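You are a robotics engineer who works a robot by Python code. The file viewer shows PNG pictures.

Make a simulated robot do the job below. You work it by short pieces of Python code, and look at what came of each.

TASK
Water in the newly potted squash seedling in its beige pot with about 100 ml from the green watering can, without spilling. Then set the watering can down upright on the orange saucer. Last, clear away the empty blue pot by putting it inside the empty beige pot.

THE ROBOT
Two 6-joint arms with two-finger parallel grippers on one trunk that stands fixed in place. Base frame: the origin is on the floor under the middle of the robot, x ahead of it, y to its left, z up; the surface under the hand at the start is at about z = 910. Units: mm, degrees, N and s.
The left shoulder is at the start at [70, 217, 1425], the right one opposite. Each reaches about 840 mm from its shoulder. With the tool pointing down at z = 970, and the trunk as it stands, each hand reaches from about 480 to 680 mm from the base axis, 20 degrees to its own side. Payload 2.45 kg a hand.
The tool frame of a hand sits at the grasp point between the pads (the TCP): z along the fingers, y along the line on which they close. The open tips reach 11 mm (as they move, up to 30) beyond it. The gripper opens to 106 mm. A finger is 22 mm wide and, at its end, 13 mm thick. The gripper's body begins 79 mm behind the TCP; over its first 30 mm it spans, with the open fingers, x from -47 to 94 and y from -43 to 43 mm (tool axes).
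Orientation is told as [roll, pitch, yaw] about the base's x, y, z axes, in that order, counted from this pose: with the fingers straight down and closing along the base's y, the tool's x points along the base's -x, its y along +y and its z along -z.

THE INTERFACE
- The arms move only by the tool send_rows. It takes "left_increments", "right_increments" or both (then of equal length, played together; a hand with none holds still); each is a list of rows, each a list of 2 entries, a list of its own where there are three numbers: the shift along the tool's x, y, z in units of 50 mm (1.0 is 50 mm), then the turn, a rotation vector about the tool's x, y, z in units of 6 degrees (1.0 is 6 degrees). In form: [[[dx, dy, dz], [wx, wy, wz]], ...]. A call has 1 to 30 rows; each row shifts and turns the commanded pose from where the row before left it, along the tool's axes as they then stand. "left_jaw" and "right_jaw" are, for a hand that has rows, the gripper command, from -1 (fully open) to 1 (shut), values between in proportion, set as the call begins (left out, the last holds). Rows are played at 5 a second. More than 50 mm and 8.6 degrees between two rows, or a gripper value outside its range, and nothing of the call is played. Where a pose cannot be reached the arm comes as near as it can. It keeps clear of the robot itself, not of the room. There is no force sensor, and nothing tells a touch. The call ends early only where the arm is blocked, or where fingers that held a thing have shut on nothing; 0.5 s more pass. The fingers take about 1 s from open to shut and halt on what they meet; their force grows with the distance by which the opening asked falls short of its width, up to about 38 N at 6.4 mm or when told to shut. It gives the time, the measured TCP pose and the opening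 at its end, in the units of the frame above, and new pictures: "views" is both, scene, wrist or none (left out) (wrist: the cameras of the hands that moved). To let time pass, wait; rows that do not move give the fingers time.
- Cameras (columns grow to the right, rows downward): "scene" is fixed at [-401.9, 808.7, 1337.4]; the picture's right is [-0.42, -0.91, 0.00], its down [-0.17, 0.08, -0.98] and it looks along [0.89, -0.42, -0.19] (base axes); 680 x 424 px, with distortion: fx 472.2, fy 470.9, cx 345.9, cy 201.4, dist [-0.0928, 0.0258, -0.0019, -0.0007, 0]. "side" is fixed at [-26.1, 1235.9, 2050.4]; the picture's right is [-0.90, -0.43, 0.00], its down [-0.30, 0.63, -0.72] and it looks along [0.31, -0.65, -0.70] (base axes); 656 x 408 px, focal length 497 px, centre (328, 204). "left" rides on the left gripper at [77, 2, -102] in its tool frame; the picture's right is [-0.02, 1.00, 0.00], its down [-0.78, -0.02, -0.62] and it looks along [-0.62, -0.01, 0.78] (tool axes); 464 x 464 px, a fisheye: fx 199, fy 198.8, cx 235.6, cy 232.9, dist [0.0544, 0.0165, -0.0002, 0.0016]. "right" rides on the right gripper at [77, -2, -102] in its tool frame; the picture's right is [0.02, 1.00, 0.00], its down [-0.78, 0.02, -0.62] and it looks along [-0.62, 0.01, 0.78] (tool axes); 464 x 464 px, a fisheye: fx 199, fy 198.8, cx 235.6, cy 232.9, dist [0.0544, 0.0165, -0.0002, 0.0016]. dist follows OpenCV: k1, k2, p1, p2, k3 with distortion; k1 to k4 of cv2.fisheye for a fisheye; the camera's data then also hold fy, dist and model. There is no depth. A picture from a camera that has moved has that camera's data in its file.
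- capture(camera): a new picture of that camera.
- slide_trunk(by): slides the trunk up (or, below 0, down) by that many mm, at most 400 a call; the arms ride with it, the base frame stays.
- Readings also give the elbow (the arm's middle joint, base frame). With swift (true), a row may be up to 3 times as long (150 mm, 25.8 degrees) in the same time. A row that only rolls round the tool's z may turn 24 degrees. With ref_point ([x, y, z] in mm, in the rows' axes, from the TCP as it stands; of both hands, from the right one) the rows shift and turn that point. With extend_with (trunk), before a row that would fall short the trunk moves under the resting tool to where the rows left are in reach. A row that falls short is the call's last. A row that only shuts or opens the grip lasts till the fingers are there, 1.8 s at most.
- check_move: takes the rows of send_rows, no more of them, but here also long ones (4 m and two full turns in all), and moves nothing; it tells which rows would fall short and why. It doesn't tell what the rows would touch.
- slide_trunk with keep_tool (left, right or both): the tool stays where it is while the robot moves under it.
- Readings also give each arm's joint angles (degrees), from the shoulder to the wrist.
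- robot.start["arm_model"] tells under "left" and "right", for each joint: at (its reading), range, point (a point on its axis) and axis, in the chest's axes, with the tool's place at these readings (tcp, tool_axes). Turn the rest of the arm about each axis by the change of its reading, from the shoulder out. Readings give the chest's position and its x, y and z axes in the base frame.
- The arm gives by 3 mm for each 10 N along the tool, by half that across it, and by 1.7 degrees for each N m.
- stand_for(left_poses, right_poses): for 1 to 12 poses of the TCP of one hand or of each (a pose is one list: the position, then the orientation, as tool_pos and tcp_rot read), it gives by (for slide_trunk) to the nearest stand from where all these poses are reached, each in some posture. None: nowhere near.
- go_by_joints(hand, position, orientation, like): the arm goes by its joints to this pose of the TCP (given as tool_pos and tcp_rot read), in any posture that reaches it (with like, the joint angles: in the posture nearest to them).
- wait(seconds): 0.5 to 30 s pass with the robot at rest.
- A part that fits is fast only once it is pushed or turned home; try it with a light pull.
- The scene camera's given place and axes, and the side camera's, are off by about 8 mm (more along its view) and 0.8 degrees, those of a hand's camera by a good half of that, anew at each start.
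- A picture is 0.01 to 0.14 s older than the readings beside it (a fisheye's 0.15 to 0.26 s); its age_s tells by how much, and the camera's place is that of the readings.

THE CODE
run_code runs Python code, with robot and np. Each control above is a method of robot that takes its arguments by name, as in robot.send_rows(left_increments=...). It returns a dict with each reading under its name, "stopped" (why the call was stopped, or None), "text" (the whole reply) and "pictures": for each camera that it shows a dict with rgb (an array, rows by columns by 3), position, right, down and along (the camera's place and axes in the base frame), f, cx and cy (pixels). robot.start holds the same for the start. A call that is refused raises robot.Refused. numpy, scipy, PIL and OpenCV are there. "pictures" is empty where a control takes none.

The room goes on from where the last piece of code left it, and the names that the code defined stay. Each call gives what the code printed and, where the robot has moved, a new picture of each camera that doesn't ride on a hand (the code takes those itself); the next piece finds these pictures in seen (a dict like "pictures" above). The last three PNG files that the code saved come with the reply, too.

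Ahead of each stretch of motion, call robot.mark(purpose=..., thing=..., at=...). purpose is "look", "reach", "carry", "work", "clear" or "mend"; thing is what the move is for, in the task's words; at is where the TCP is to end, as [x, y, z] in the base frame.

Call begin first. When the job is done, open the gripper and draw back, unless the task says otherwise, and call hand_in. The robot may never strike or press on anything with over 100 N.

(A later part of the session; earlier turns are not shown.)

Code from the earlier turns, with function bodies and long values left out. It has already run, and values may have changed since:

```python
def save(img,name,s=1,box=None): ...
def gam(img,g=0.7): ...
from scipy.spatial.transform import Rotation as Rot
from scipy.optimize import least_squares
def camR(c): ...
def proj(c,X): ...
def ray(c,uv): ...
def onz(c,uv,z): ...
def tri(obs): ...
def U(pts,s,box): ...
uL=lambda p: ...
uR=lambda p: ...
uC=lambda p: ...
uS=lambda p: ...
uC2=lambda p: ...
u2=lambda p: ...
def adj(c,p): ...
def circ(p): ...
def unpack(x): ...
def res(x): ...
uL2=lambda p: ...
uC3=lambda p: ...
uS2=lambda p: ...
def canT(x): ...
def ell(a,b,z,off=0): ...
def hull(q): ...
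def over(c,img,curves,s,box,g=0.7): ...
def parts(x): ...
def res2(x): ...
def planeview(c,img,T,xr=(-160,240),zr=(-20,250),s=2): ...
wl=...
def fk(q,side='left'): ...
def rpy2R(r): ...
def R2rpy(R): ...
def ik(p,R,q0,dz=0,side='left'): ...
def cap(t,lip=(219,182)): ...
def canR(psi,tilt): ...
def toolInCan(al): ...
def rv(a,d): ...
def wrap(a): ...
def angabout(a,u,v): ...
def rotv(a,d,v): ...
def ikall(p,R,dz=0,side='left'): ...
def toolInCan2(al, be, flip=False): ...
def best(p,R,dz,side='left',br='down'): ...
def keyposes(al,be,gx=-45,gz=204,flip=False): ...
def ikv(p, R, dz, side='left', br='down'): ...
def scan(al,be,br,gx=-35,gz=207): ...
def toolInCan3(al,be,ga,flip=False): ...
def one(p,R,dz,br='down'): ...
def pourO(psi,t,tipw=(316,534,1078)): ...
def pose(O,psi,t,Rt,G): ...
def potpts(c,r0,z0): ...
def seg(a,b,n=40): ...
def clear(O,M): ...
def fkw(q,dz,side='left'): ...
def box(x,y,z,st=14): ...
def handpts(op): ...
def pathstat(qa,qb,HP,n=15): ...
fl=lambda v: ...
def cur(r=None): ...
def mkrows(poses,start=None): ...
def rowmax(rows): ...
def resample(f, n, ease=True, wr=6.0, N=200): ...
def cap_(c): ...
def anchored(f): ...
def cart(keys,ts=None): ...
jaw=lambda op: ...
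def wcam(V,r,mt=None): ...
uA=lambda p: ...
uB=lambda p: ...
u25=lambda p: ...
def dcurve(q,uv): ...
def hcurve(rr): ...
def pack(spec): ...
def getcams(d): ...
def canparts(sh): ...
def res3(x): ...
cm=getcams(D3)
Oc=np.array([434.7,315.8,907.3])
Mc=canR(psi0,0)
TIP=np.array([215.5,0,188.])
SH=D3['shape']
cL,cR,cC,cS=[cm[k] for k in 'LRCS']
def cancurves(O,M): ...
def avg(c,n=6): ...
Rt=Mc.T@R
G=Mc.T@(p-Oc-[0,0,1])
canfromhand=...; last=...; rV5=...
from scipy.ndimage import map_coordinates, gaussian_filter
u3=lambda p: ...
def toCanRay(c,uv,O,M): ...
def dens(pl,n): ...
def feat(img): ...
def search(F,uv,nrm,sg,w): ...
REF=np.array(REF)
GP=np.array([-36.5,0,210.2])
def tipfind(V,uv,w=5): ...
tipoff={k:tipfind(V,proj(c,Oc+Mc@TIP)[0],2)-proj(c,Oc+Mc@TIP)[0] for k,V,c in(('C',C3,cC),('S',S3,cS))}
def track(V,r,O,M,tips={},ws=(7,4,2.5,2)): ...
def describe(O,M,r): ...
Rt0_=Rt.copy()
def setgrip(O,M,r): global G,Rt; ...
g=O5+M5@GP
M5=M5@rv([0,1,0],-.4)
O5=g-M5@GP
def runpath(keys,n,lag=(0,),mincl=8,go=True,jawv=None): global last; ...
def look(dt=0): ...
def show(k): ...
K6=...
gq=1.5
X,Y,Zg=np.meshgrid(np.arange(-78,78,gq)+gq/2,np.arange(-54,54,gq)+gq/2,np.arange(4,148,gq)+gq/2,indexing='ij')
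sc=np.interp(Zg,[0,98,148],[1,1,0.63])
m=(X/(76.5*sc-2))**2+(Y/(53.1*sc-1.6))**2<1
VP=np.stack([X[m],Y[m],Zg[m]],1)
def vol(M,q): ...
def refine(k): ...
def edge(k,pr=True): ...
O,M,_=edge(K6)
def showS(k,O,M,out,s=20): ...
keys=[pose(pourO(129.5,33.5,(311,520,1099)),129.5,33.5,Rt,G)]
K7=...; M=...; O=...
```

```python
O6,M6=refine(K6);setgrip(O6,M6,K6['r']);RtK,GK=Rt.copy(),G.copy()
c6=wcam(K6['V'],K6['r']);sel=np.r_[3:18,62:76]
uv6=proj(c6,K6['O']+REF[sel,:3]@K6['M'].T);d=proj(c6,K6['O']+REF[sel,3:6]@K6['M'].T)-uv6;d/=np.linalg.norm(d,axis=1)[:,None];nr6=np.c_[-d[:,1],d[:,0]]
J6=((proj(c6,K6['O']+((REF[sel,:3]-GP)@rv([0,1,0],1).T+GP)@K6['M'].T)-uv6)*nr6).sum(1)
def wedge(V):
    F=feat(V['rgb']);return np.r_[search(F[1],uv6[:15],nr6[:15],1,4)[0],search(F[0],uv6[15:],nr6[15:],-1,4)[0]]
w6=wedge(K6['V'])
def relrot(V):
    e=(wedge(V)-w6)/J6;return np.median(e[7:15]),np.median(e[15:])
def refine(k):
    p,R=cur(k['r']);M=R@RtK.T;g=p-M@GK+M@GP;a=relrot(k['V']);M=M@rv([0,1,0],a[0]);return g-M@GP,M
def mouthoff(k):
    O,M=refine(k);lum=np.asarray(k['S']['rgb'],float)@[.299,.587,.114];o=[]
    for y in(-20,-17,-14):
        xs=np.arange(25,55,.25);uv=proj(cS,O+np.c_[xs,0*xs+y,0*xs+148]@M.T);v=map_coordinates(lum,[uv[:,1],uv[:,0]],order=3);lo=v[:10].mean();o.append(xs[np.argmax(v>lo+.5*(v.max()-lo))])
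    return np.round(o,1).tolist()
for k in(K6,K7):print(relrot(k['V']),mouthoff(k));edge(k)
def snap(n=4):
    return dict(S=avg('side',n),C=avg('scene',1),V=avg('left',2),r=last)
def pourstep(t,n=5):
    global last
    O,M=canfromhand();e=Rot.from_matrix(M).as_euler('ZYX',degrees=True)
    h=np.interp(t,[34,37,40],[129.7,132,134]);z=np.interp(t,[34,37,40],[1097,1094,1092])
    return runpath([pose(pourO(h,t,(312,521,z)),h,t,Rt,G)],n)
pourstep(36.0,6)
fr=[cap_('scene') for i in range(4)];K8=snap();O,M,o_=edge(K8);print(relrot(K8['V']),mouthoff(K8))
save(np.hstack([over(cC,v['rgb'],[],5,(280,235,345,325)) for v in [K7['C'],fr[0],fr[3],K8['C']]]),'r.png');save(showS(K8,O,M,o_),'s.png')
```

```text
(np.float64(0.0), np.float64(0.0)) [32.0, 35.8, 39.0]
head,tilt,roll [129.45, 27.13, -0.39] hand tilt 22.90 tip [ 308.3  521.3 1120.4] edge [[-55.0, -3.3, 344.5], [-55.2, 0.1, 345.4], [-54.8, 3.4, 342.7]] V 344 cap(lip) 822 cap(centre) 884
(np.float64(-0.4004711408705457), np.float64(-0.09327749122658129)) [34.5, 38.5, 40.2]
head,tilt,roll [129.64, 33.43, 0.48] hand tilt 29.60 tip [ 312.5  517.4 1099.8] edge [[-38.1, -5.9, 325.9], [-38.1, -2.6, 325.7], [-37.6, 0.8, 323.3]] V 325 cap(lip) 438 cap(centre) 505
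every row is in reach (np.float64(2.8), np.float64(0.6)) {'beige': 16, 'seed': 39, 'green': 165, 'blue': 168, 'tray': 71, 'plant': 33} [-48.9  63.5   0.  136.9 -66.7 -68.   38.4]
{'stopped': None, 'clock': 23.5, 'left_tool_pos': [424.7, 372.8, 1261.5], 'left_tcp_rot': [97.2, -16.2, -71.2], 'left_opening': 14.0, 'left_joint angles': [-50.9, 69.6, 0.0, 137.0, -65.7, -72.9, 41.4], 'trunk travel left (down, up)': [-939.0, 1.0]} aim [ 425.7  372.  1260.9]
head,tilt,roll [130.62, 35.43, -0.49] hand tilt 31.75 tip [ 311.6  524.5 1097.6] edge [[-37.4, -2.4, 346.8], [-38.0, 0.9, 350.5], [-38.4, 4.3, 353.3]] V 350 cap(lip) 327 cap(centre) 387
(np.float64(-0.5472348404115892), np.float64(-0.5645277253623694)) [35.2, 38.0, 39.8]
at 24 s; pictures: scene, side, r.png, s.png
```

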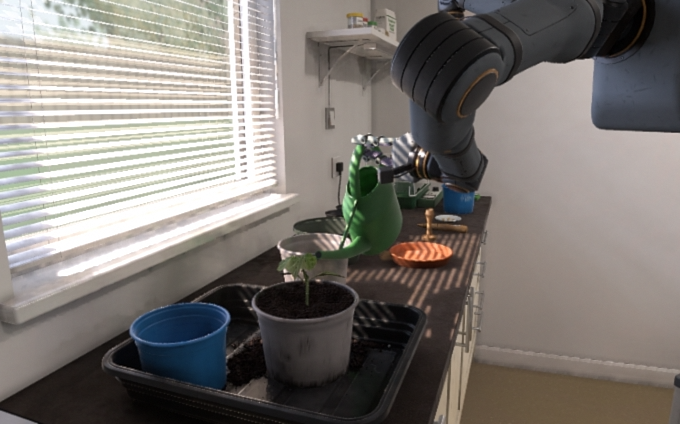

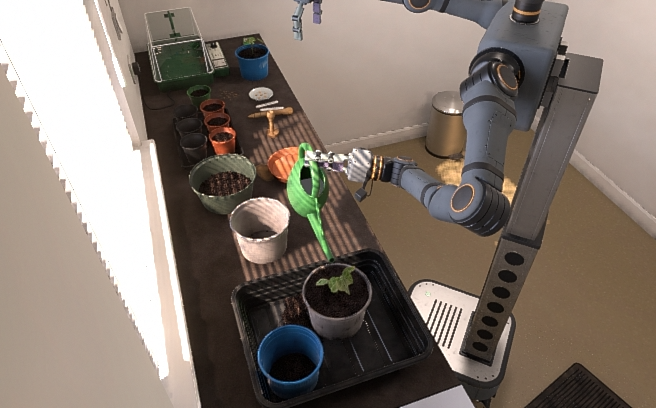

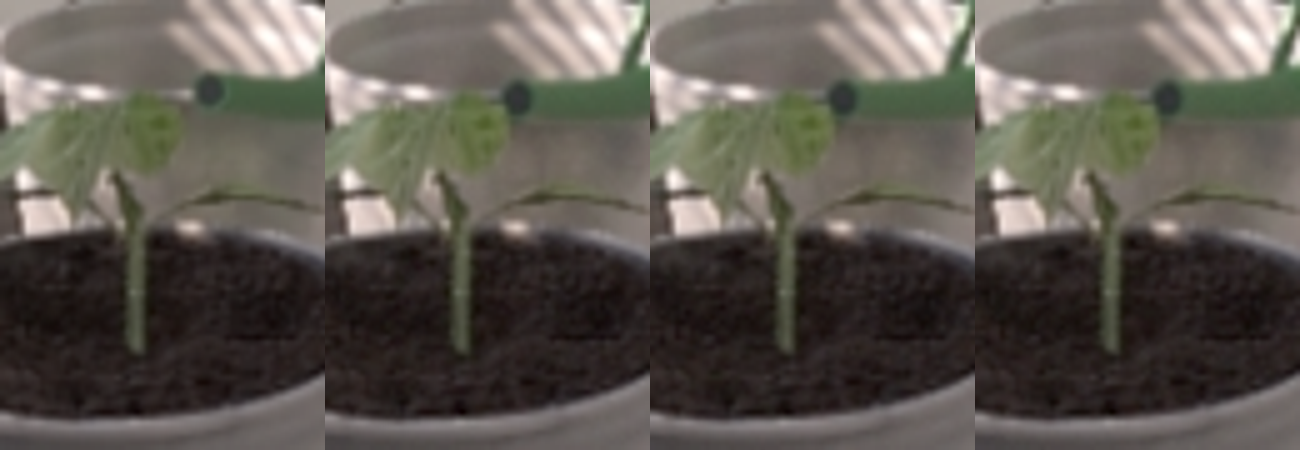

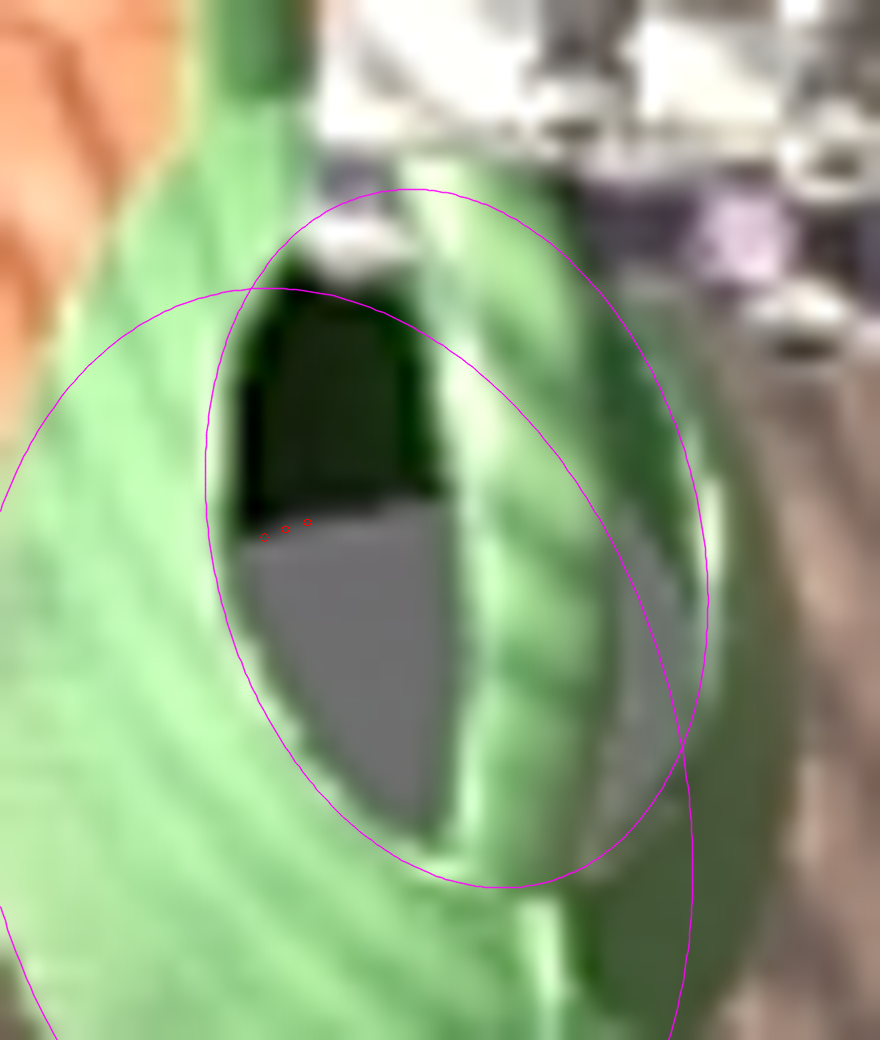

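```python
def edge2(k,pr=True):
    O,M=refine(k);img=np.asarray(k['S']['rgb'],float);lum=img@[.299,.587,.114]
    a=np.radians(np.r_[np.arange(-125,-22,4),np.arange(35,80,6)]);off=np.zeros(2)
    E=lambda a,s:proj(cS,O+np.c_[(45.5+s)*np.cos(a),(31+s)*np.sin(a),0*a+148]@M.T)
    uv=E(a,0);d=E(a+.01,0)-uv;d/=np.linalg.norm(d,axis=1)[:,None];nr=np.c_[-d[:,1],d[:,0]];nr*=np.sign(((E(a,1)-uv)*nr).sum(1))[:,None]
    lf=a<0
    for w in(2,1.2):
        t,st=search(lum,uv+off,nr,1,w);s=least_squares(lambda o:(nr@o-t)[lf],[0,0],loss='soft_l1',f_scale=.2);off=off+s.x
    o=(cS['position']-O)@M;xs=np.arange(-75,25,.25);out=[]
    for ym in np.arange(-24,-7,2):
        y=ym+(ym-o[1])*144/(o[2]-148);uv=proj(cS,O+np.c_[xs,0*xs+y,0*xs+4]@M.T)+off;v=map_coordinates(lum,[uv[:,1],uv[:,0]],order=1)
        xm=xs+(o[0]-xs)*144/(o[2]-4);i=np.where((v[:-1]<42)&(v[1:]>=42)&(xm[1:]>-25))[0]
        if len(i): out.append([xs[i[0]],y,xm[i[0]]])
    out=np.array(out);q=out.mean(0);V=vol(M,[q[0],q[1],4]);e=Rot.from_matrix(M).as_euler('ZYX',degrees=True)
    if pr:print('tilt %.2f'%e[1],'off',off.round(2).tolist(),'edge',q,'sd %.1f'%out[:,0].std(),'V %.0f'%V,'cap %.0f'%vol(M,TIP+[4,0,-3.3]),'tip',O+M@TIP)
    return V
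for k in(K6,K7,K8):edge2(k)
K8b=snap(8);edge2(K8b);print(robot.capture(camera='side')['text'][:200])
```

```text
tilt 27.13 off [0.04, -0.86] edge [-52.4   6.8   3.2] sd 0.3 V 329 cap 822 tip [ 308.3  521.3 1120.4]
tilt 33.43 off [0.17, -0.24] edge [-37.3   4.1   0.9] sd 0.3 V 322 cap 438 tip [ 312.5  517.4 1099.8]
tilt 35.43 off [0.22, -0.16] edge [-38.    7.6  -5. ] sd 0.4 V 350 cap 327 tip [ 311.6  524.5 1097.6]
tilt 35.42 off [0.22, -0.16] edge [-38.1   7.6  -5. ] sd 0.3 V 351 cap 328 tip [ 311.6  524.5 1097.6]
taken
at 24 s; pictures: none, as the robot has not moved
```

```python
ims=[];ims2=[]
for i in range(3):
    last=robot.wait(seconds=0.6);k=snap(4);edge2(k);ims.append(over(cC,k['C']['rgb'],[],5,(280,235,345,325)));ims2.append(over(cS,k['S']['rgb'],[],12,(290,155,326,200)))
print(last['clock'],last['left_tool_pos'],last['left_tcp_rot']);K9=k
save(np.hstack(ims),'r.png');save(np.hstack([over(cS,K7['S']['rgb'],[],12,(290,155,326,200))]+ims2),'s.png')
```

```text
tilt 35.36 off [0.16, -0.31] edge [-37.8   7.8  -4.5] sd 0.2 V 348 cap 330 tip [ 311.6  524.3 1098.2]
tilt 35.24 off [0.08, -0.53] edge [-37.3   7.9  -3.8] sd 0.2 V 343 cap 337 tip [ 311.4  524.6 1098.6]
tilt 35.04 off [0.08, -0.41] edge [-38.4   7.9  -4.3] sd 0.2 V 348 cap 347 tip [ 311.1  525.1 1099.2]
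25.3 [424.8, 372.5, 1261.8] [97.3, -16.2, -71.2]
at 25 s; pictures: scene, side, r.png, s.png
```

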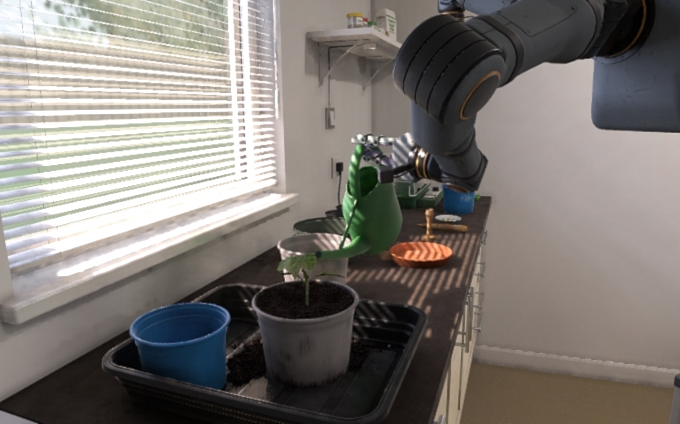

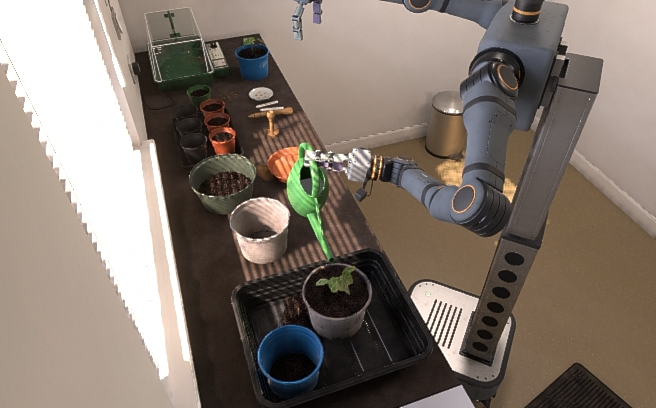

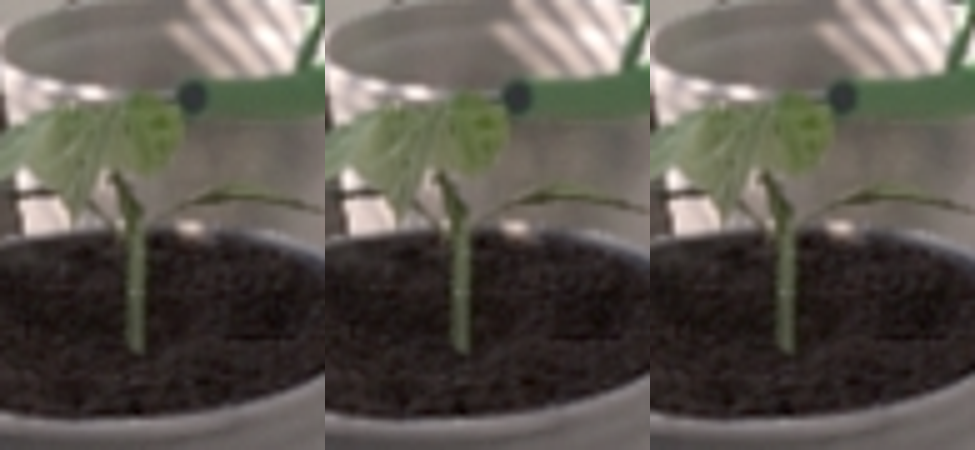

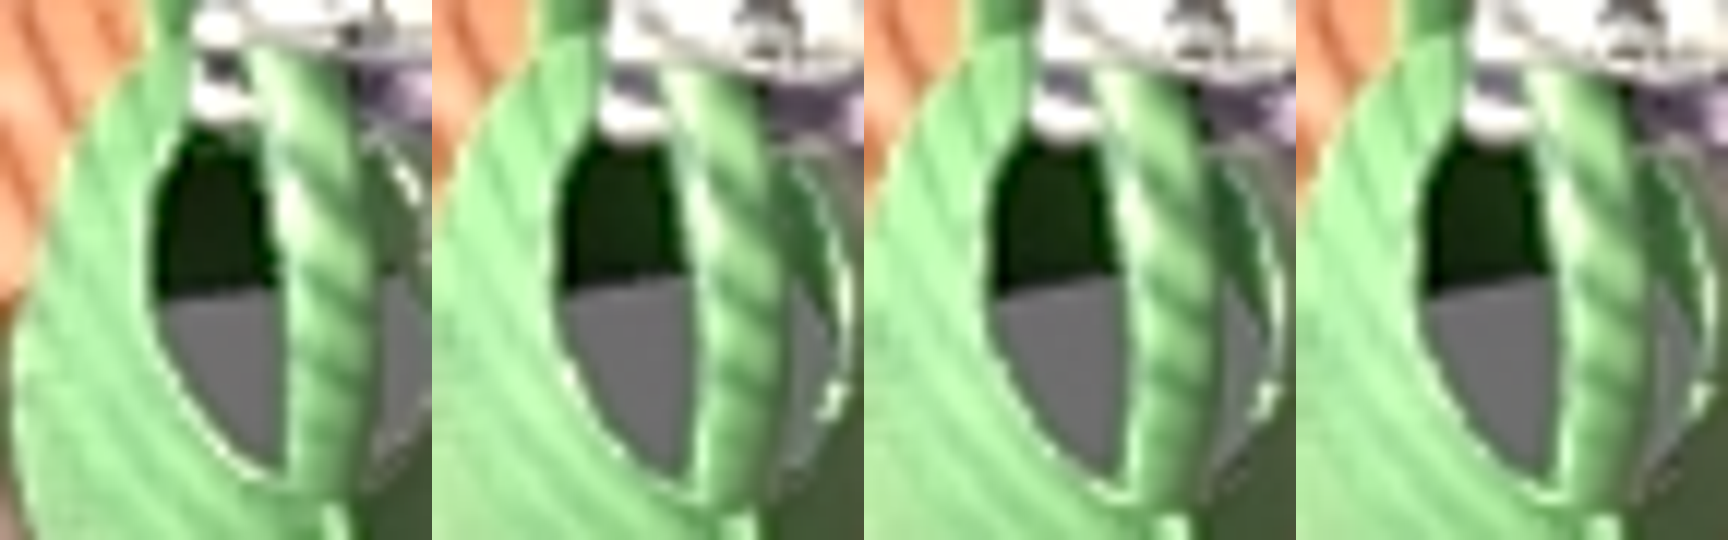

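```python
def pourstep(t,k,n=5):
    setgrip(*refine(k),k['r'])
    h=np.interp(t,[35,37,40],[131,132.5,135.5]);z=np.interp(t,[34,37,40],[1098,1096,1095])
    return runpath([pose(pourO(h,t,(314,520,z)),h,t,Rt,G)],n)
def watch(n,dt=0.6):
    global last
    out=[]
    for i in range(n):
        if i: last=robot.wait(seconds=dt)
        k=dict(C=cap_('scene'),S=cap_('side'),V=cap_('left'),r=last);out.append(k)
    for k in out:print(k['r']['clock'],end=' ');edge2(k)
    save(np.vstack([np.hstack([over(cC,k['C']['rgb'],[],5,(280,235,352,325)) for k in out]),np.hstack([over(cS,k['S']['rgb'],[],5,(285,155,357,305)) for k in out])]),'r.png')
    return out
if pourstep(36.8,K9): W1=watch(3)
```

```text
every row is in reach (np.float64(1.5), np.float64(0.6)) {'beige': 15, 'seed': 41, 'green': 163, 'blue': 166, 'tray': 73, 'plant': 34} [-46.7  59.7   0.  136.6 -67.1 -65.9  37.5]
{'stopped': None, 'clock': 26.7, 'left_tool_pos': [428.2, 373.9, 1263.9], 'left_tcp_rot': [97.0, -18.0, -69.4], 'left_opening': 14.0, 'left_joint angles': [-47.4, 62.0, 0.0, 136.9, -66.0, -67.9, 38.1], 'trunk travel left (down, up)': [-939.0, 1.0]} aim [ 429.   375.  1264.6]
26.7 tilt 36.54 off [-0.24, 0.08] edge [-36.9   9.1  -6.9] sd 0.3 V 358 cap 273 tip [ 310.9  518.  1096.2]
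27.9 tilt 36.25 off [-0.22, -0.06] edge [-35.9   9.3  -5.4] sd 0.4 V 347 cap 286 tip [ 310.6  518.9 1097.3]
29.2 tilt 36.15 off [-0.24, -0.03] edge [-34.8   9.3  -4.2] sd 0.3 V 339 cap 291 tip [ 310.4  519.1 1097.6]
at 30 s; pictures: scene, side, r.png
```

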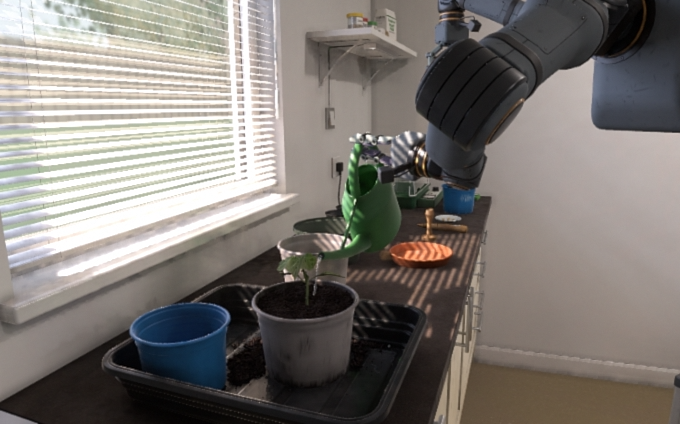

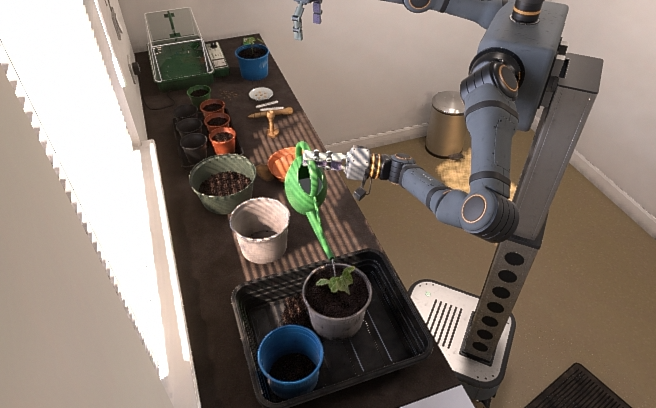

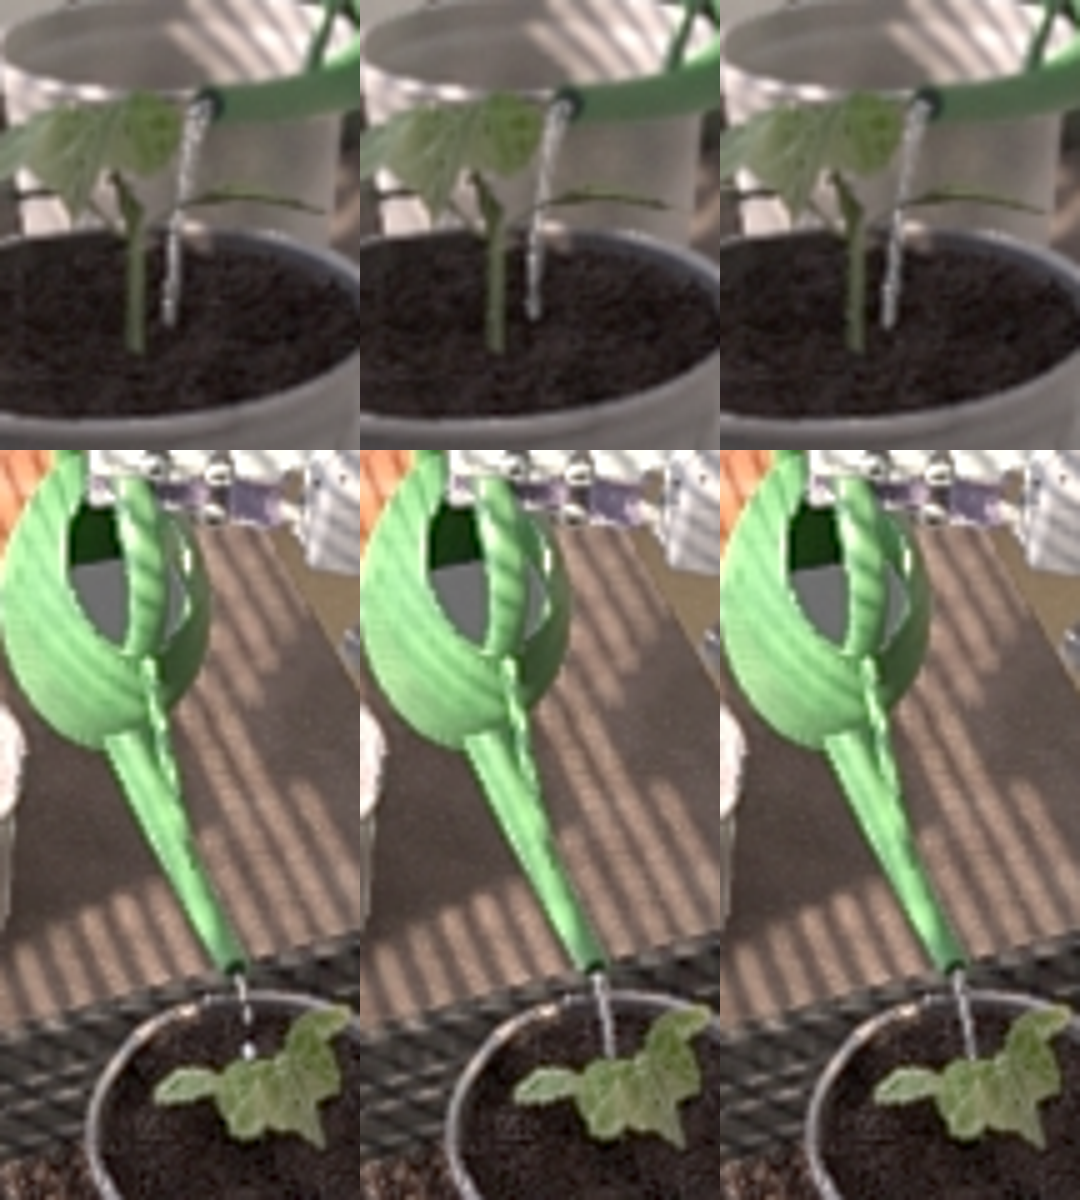

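```python
W2=watch(4,0.5)
```

```text
29.2 tilt 36.05 off [-0.25, -0.05] edge [-31.9   9.3  -1.4] sd 0.3 V 318 cap 296 tip [ 310.2  519.3 1098. ]
34.5 tilt 36.04 off [-0.22, 0.13] edge [-31.7   9.3  -1.1] sd 0.5 V 316 cap 296 tip [ 310.2  519.3 1098.1]
35.7 tilt 36.04 off [-0.2, 0.19] edge [-31.9   9.3  -1.3] sd 0.5 V 317 cap 297 tip [ 310.2  519.3 1098.1]
36.9 tilt 36.02 off [-0.2, 0.19] edge [-31.9   9.3  -1.3] sd 0.5 V 317 cap 297 tip [ 310.1  519.3 1098.1]
at 38 s; pictures: scene, side, r.png
```

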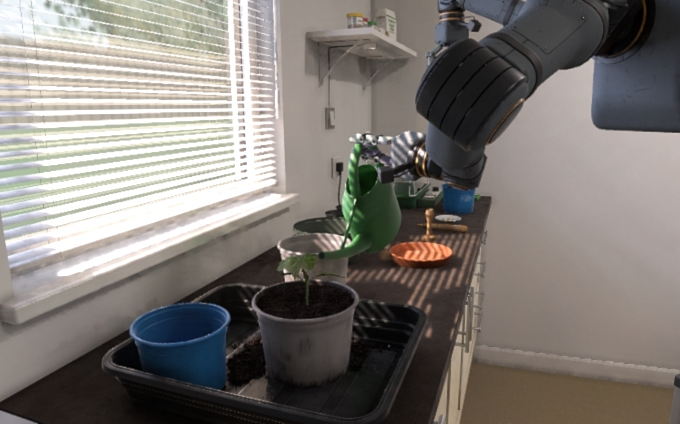

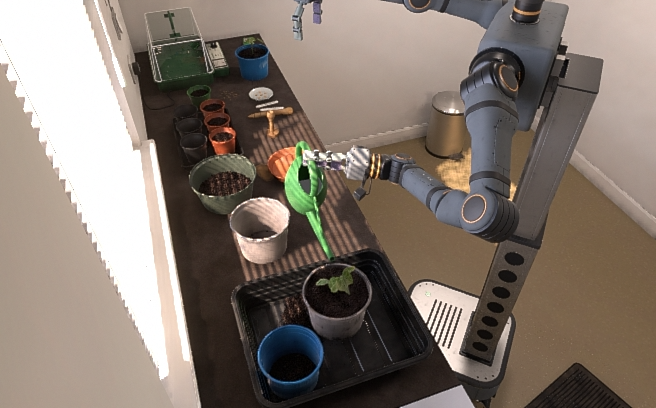

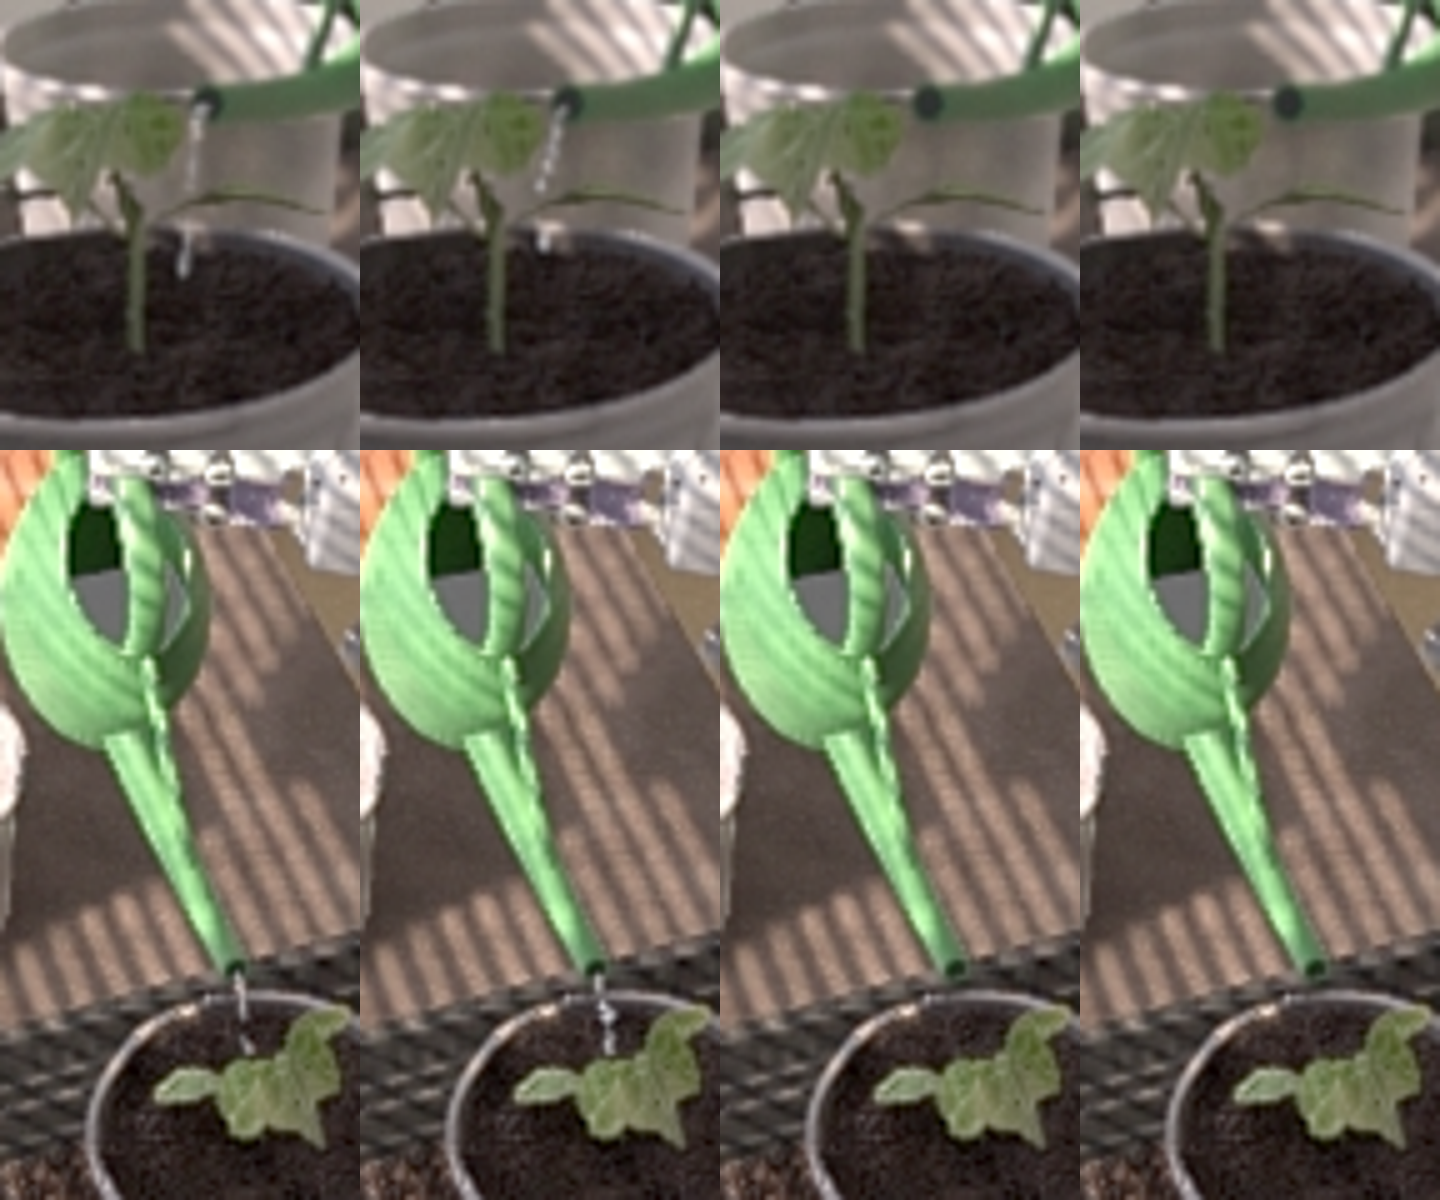

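```python
k=W2[-1];O,M=refine(k);setgrip(O,M,k['r']);tw=O+M@TIP
def tiltby(d,dp=(0,0,0),n=4):
    O,M=canfromhand();tw=O+M@TIP;M2=M@rv([0,1,0],d);O2=tw+dp-M2@TIP
    return runpath([(O2+M2@G,M2@Rt)],n)
tiltby(1.15)
k=dict(S=cap_('side'),V=cap_('left'),r=last);edge2(k);tl=Rot.from_matrix(refine(k)[1]).as_euler('ZYX',degrees=True)[1]
if tl>37.6: tiltby(37.25-tl,n=2)
W3=watch(4,1.2)
```

```text
every row is in reach (np.float64(1.7), np.float64(0.4)) {'beige': 16, 'seed': 42, 'green': 165, 'blue': 171, 'tray': 75, 'plant': 34} [-48.1  64.1   0.  137.4 -65.4 -70.1  40. ]
{'stopped': None, 'clock': 42.4, 'left_tool_pos': [426.2, 378.2, 1268.4], 'left_tcp_rot': [97.9, -18.8, -69.7], 'left_opening': 14.0, 'left_joint angles': [-48.7, 66.5, 0.0, 137.1, -65.3, -71.9, 41.4], 'trunk travel left (down, up)': [-939.0, 1.0]} aim [ 426.   376.5 1267.8]
tilt 37.14 off [-0.11, -0.97] edge [-26.2   9.8   1.5] sd 0.3 V 291 cap 246 tip [ 311.2  522.  1098.9]
42.4 tilt 37.11 off [-0.08, -1.05] edge [-25.8   9.8   1.9] sd 0.2 V 288 cap 247 tip [ 311.2  522.1 1099. ]
44.6 tilt 37.11 off [-0.07, -0.98] edge [-23.9   9.8   3.6] sd 0.2 V 276 cap 247 tip [ 311.   522.  1099.3]
46.5 tilt 37.26 off [-0.06, -0.92] edge [-22.    9.7   5. ] sd 0.2 V 265 cap 241 tip [ 311.2  521.6 1098.8]
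48.4 tilt 37.24 off [-0.07, -0.93] edge [-20.8   9.7   6.2] sd 0.2 V 257 cap 242 tip [ 311.2  521.6 1098.9]
at 49 s; pictures: scene, side, r.png
```

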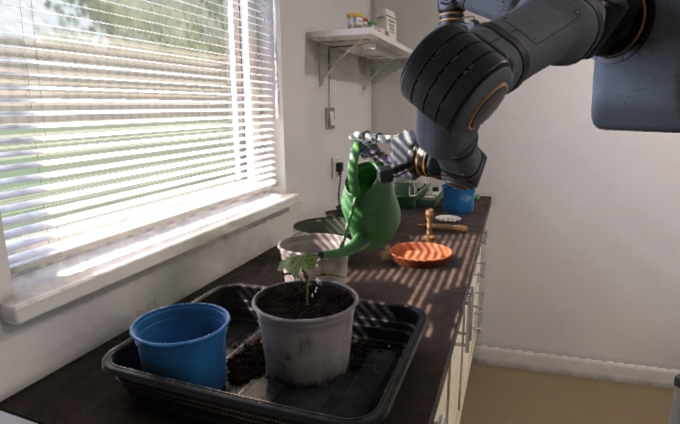

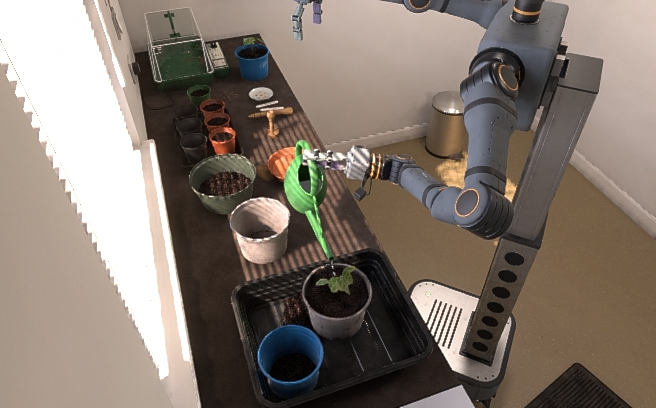

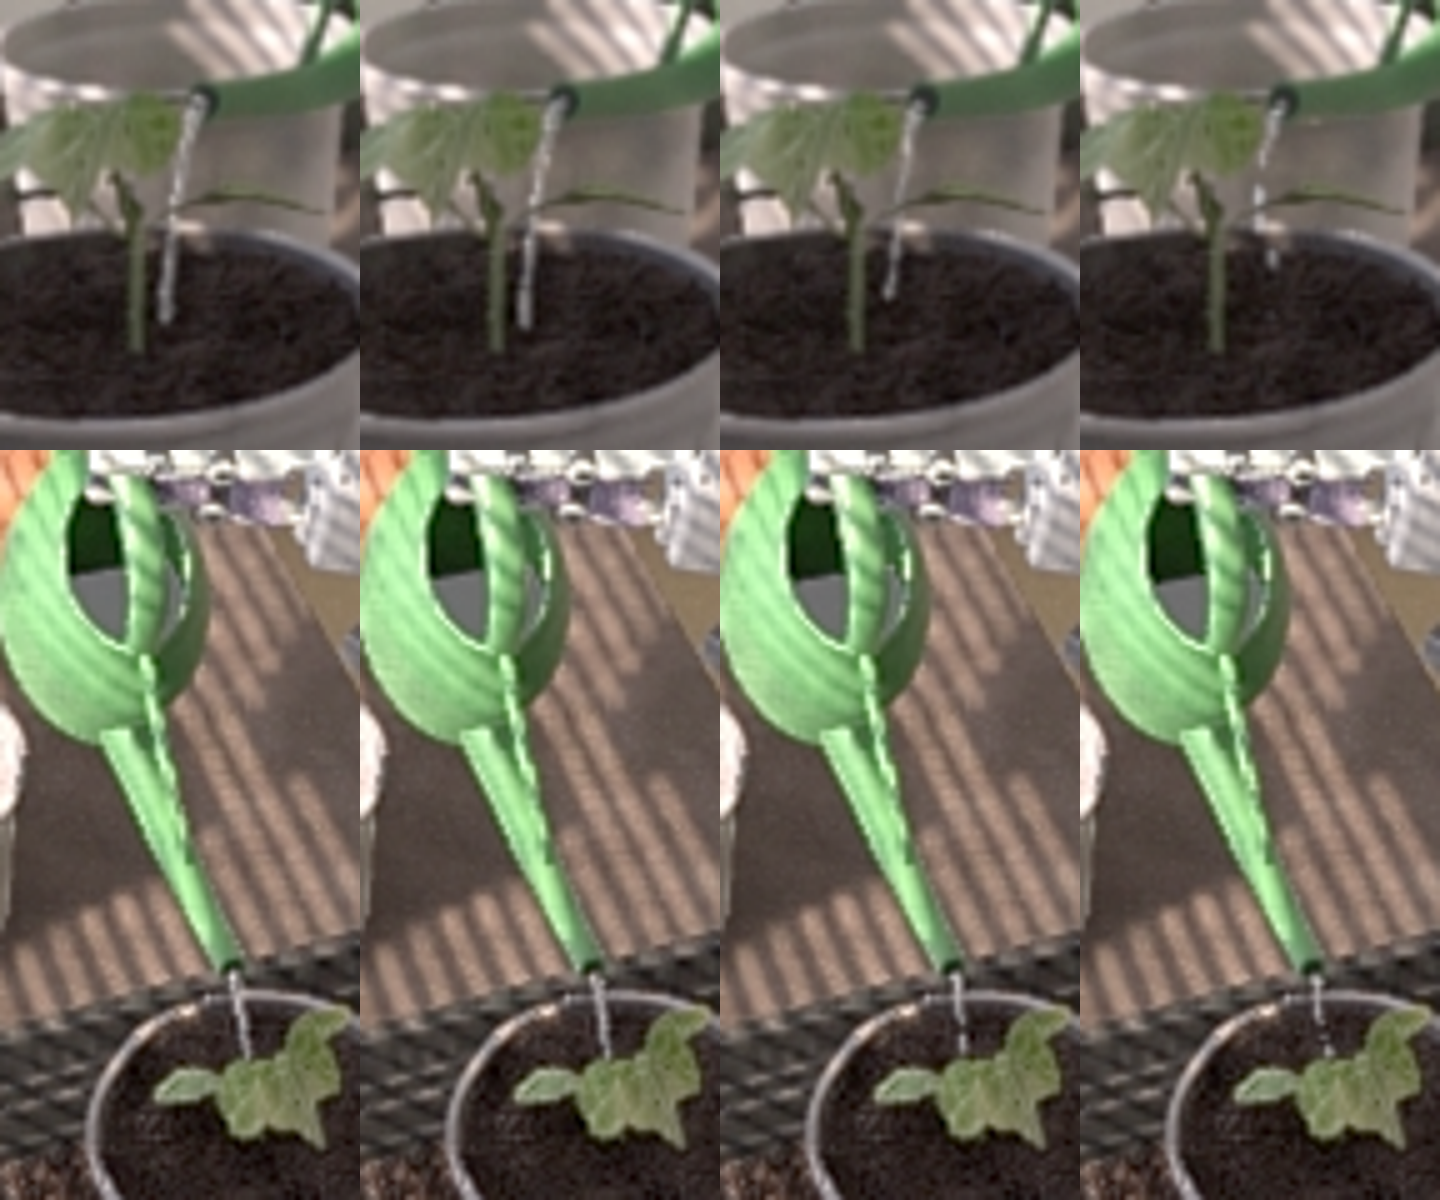

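```python
k=W3[-1];setgrip(*refine(k),k['r']);O7,M7=refine(K7);key=(O7+M7@G,M7@Rt)
robot.mark(purpose='work',thing='green watering can: tilt back to stop the water',at=fl(key[0]))
runpath([key],5)
K10=snap(6);edge2(K7);edge2(K10);edge(K7);edge(K10);print(relrot(K10['V']))
save(np.hstack([over(cS,k['S']['rgb'],[],14,(286,150,332,215)) for k in(K7,K10)]),'s.png')
save(np.hstack([over(cC,k['C']['rgb'],[],5,(240,230,380,400)) for k in(K7,K10)]),'r.png')
```

```text
every row is in reach (np.float64(5.6), np.float64(1.3)) {'beige': 18, 'seed': 42, 'green': 166, 'blue': 169, 'tray': 72, 'plant': 35} [-47.8  57.6   0.  137.2 -68.9 -61.6  34.8]
{'stopped': None, 'clock': 50.7, 'left_tool_pos': [427.1, 360.3, 1256.4], 'left_tcp_rot': [96.0, -15.7, -72.3], 'left_opening': 14.0, 'left_joint angles': [-48.1, 58.8, 0.0, 137.1, -68.6, -62.6, 35.7], 'trunk travel left (down, up)': [-939.0, 1.0]} aim [ 426.8  359.9 1257.1]
tilt 33.43 off [0.17, -0.24] edge [-37.3   4.1   0.9] sd 0.3 V 322 cap 438 tip [ 312.5  517.4 1099.8]
tilt 33.63 off [-0.06, -1.19] edge [-25.5   4.1  10.9] sd 0.2 V 252 cap 426 tip [ 312.7  517.1 1098.4]
head,tilt,roll [129.64, 33.43, 0.48] hand tilt 29.60 tip [ 312.5  517.4 1099.8] edge [[-38.1, -5.9, 325.9], [-38.1, -2.6, 325.7], [-37.6, 0.8, 323.3]] V 325 cap(lip) 438 cap(centre) 505
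head,tilt,roll [129.79, 33.63, 0.58] hand tilt 30.86 tip [ 312.7  517.1 1098.4] edge [[-29.2, -5.9, 272.9], [-29.0, -2.6, 271.5], [-28.6, 0.7, 269.9]] V 271 cap(lip) 426 cap(centre) 493
(np.float64(-1.4549132459535699), np.float64(-0.43928675871790746))
at 52 s; pictures: scene, side, s.png, r.png
```

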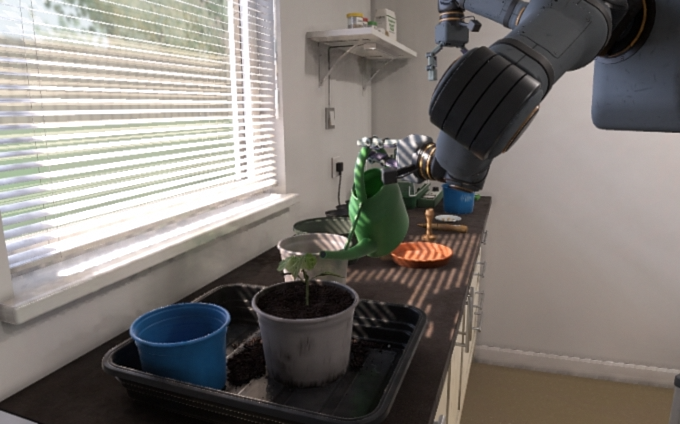

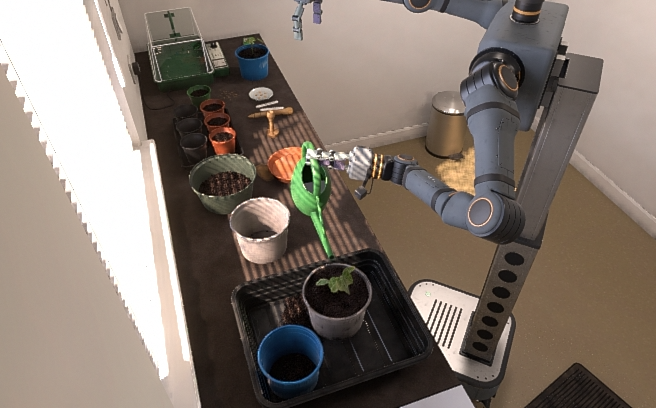

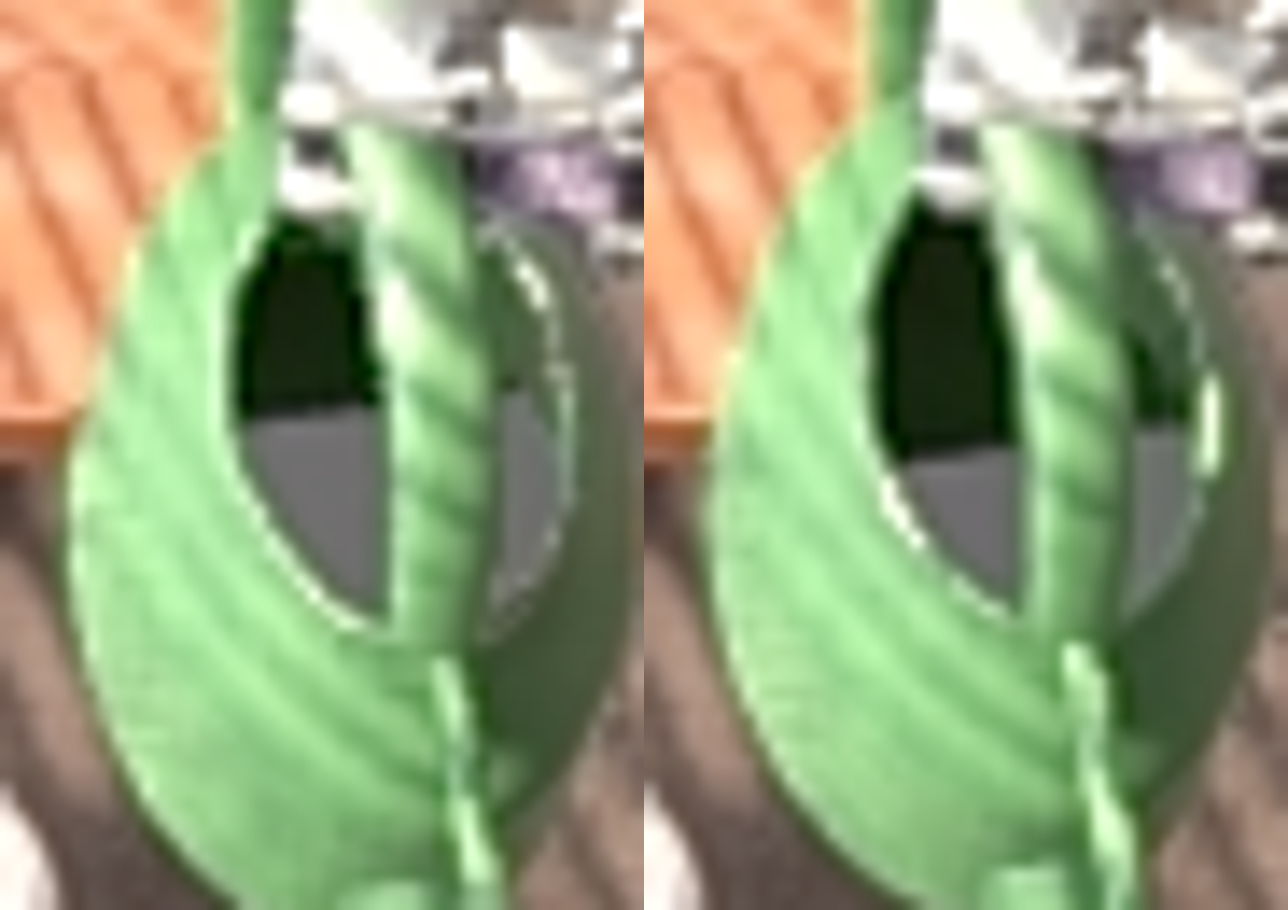

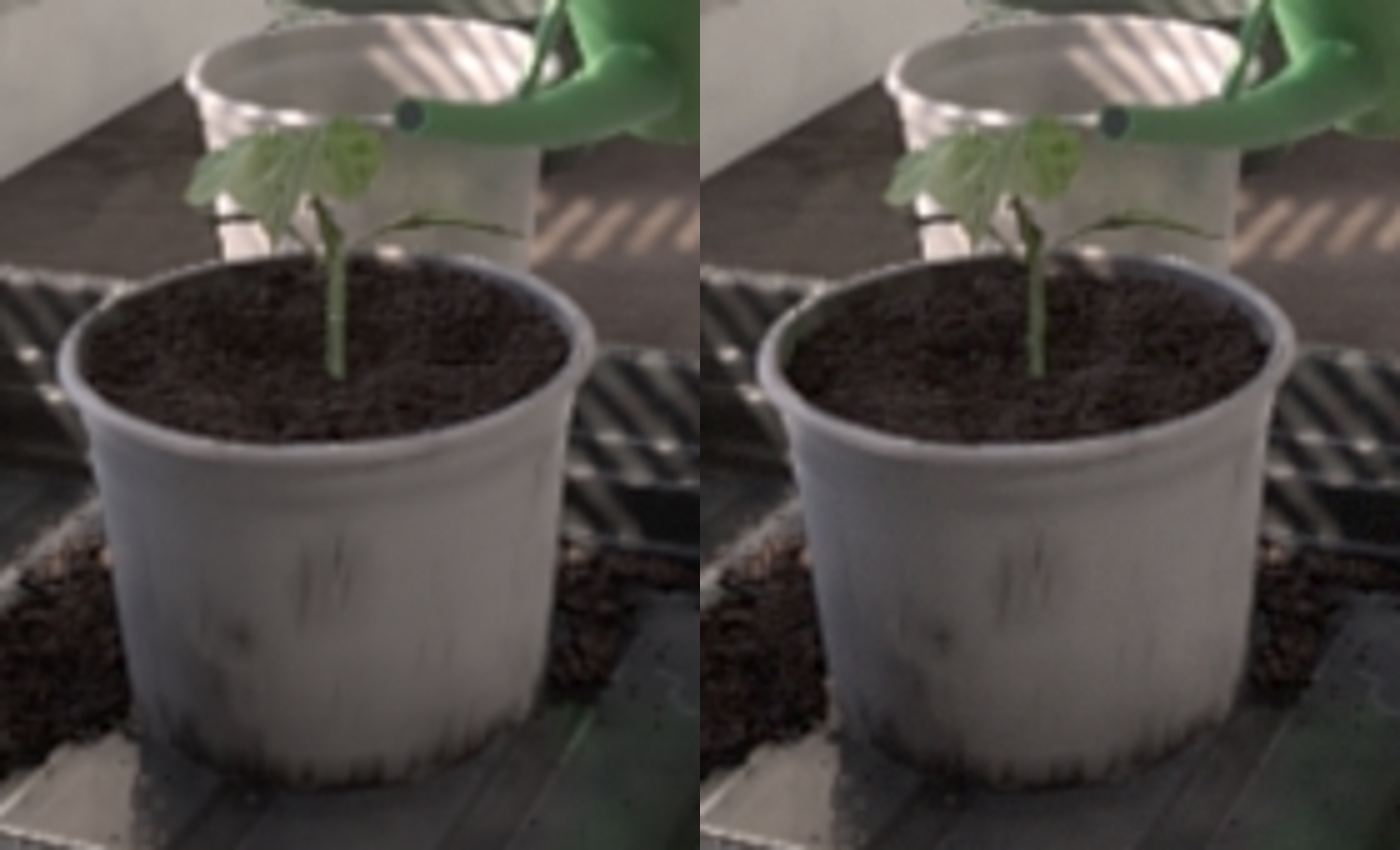

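```python
setgrip(*refine(K10),K10['r']);O3,M3=refine(W3[-1]);tw=O3+M3@TIP;M3=M3@rv([0,1,0],0.65);O3=tw+[1,-1,-1]-M3@TIP;key=(O3+M3@G,M3@Rt)
here=cur();ps_=resample(cart([key]),6);rowsF=mkrows(ps_);rowsB=mkrows([ps_[3],ps_[2],ps_[1],here],ps_[-1])
ck=robot.check_move(left_increments=rowsF+rowsB)['text'];print(ck,clear(O3,M3),one(*key,42)[1])
def rowedge(img,u0,v0):
    lum=np.asarray(img[v0-7:v0+8,u0-1:u0+2],float)@[.299,.587,.114];v=lum.mean(1);i=np.where((v[:-1]<42)&(v[1:]>=42))[0][-1];return v0-7+i+(42-v[i])/(v[i+1]-v[i])
u0,v0=proj(cS,O3+M3@[-20,11,4])[0].round().astype(int);print([round(rowedge(k['S']['rgb'],u0,v0-1),2) for k in W3])
assert ck.startswith('every')
robot.mark(purpose='work',thing='water the squash seedling from the green watering can',at=fl(key[0]))
last=robot.send_rows(left_increments=rowsF);W4=[]
for i in range(8):
    if i:last=robot.wait(seconds=0.5)
    k=dict(S=cap_('side'),r=last,V=K10['V'])
    if i in(0,3):k['C']=cap_('scene')
    W4.append(k)
    try:k['e']=rowedge(k['S']['rgb'],u0,v0-1)
    except Exception: k['e']=np.nan
    if (k['e']-W4[0]['e']>=0.95 and i>=2) or last['clock']-W4[0]['r']['clock']>4.5:break
last=robot.send_rows(left_increments=rowsB);print(last['clock'],last['left_tool_pos'],last['left_tcp_rot'],last['left_opening'])
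K11=snap(6)
for k in W4:print(k['r']['clock'],round(k['e'],2),end=' ');edge2(k)
for k in(K7,K10,K11):edge2(k)
save(np.hstack([over(cS,k['S']['rgb'],[],11,(286,150,332,215)) for k in(K7,K10,K11)]),'s.png')
save(np.hstack([over(cC,k['C']['rgb'],[],5,(280,235,352,325)) for k in W4+[K11] if 'C' in k]),'r.png')
```

```text
every row is in reach {'beige': 20, 'seed': 44, 'green': 168, 'blue': 169, 'tray': 78, 'plant': 35} [-48.8  67.    0.  137.3 -65.  -72.5  42.2]
[np.float64(178.47), np.float64(179.26), np.float64(179.75), np.float64(180.27)]
65.2 [426.3, 359.6, 1255.8] [95.9, -15.7, -72.3] 14.0
57.9 180.24 tilt 37.72 off [-0.28, -0.73] edge [-19.4   9.7   6.3] sd 0.4 V 254 cap 222 tip [ 311.5  520.9 1098.3]
58.9 180.26 tilt 37.72 off [-0.19, -0.63] edge [-19.3   9.6   6.5] sd 0.2 V 253 cap 222 tip [ 311.6  520.8 1098.5]
59.7 180.41 tilt 37.72 off [-0.19, -0.61] edge [-18.5   9.6   7.2] sd 0.4 V 248 cap 222 tip [ 311.6  520.8 1098.5]
60.5 180.53 tilt 37.72 off [-0.23, -0.65] edge [-17.9   9.6   7.8] sd 0.3 V 244 cap 222 tip [ 311.6  520.8 1098.5]
61.5 181.08 tilt 37.72 off [-0.2, -0.62] edge [-17.1   9.6   8.4] sd 0.2 V 239 cap 222 tip [ 311.6  520.8 1098.5]
62.3 181.14 tilt 37.72 off [-0.2, -0.67] edge [-16.8   9.6   8.8] sd 0.3 V 237 cap 222 tip [ 311.6  520.8 1098.5]
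63.1 181.15 tilt 37.72 off [-0.22, -0.69] edge [-16.7   9.6   8.8] sd 0.3 V 237 cap 222 tip [ 311.6  520.8 1098.5]
tilt 33.43 off [0.17, -0.24] edge [-37.3   4.1   0.9] sd 0.3 V 322 cap 438 tip [ 312.5  517.4 1099.8]
tilt 33.63 off [-0.06, -1.19] edge [-25.5   4.1  10.9] sd 0.2 V 252 cap 426 tip [ 312.7  517.1 1098.4]
tilt 33.65 off [-0.14, -0.72] edge [-22.    4.   13.9] sd 0.3 V 232 cap 425 tip [ 311.8  516.2 1097.7]
at 67 s; pictures: scene, side, s.png, r.png
```

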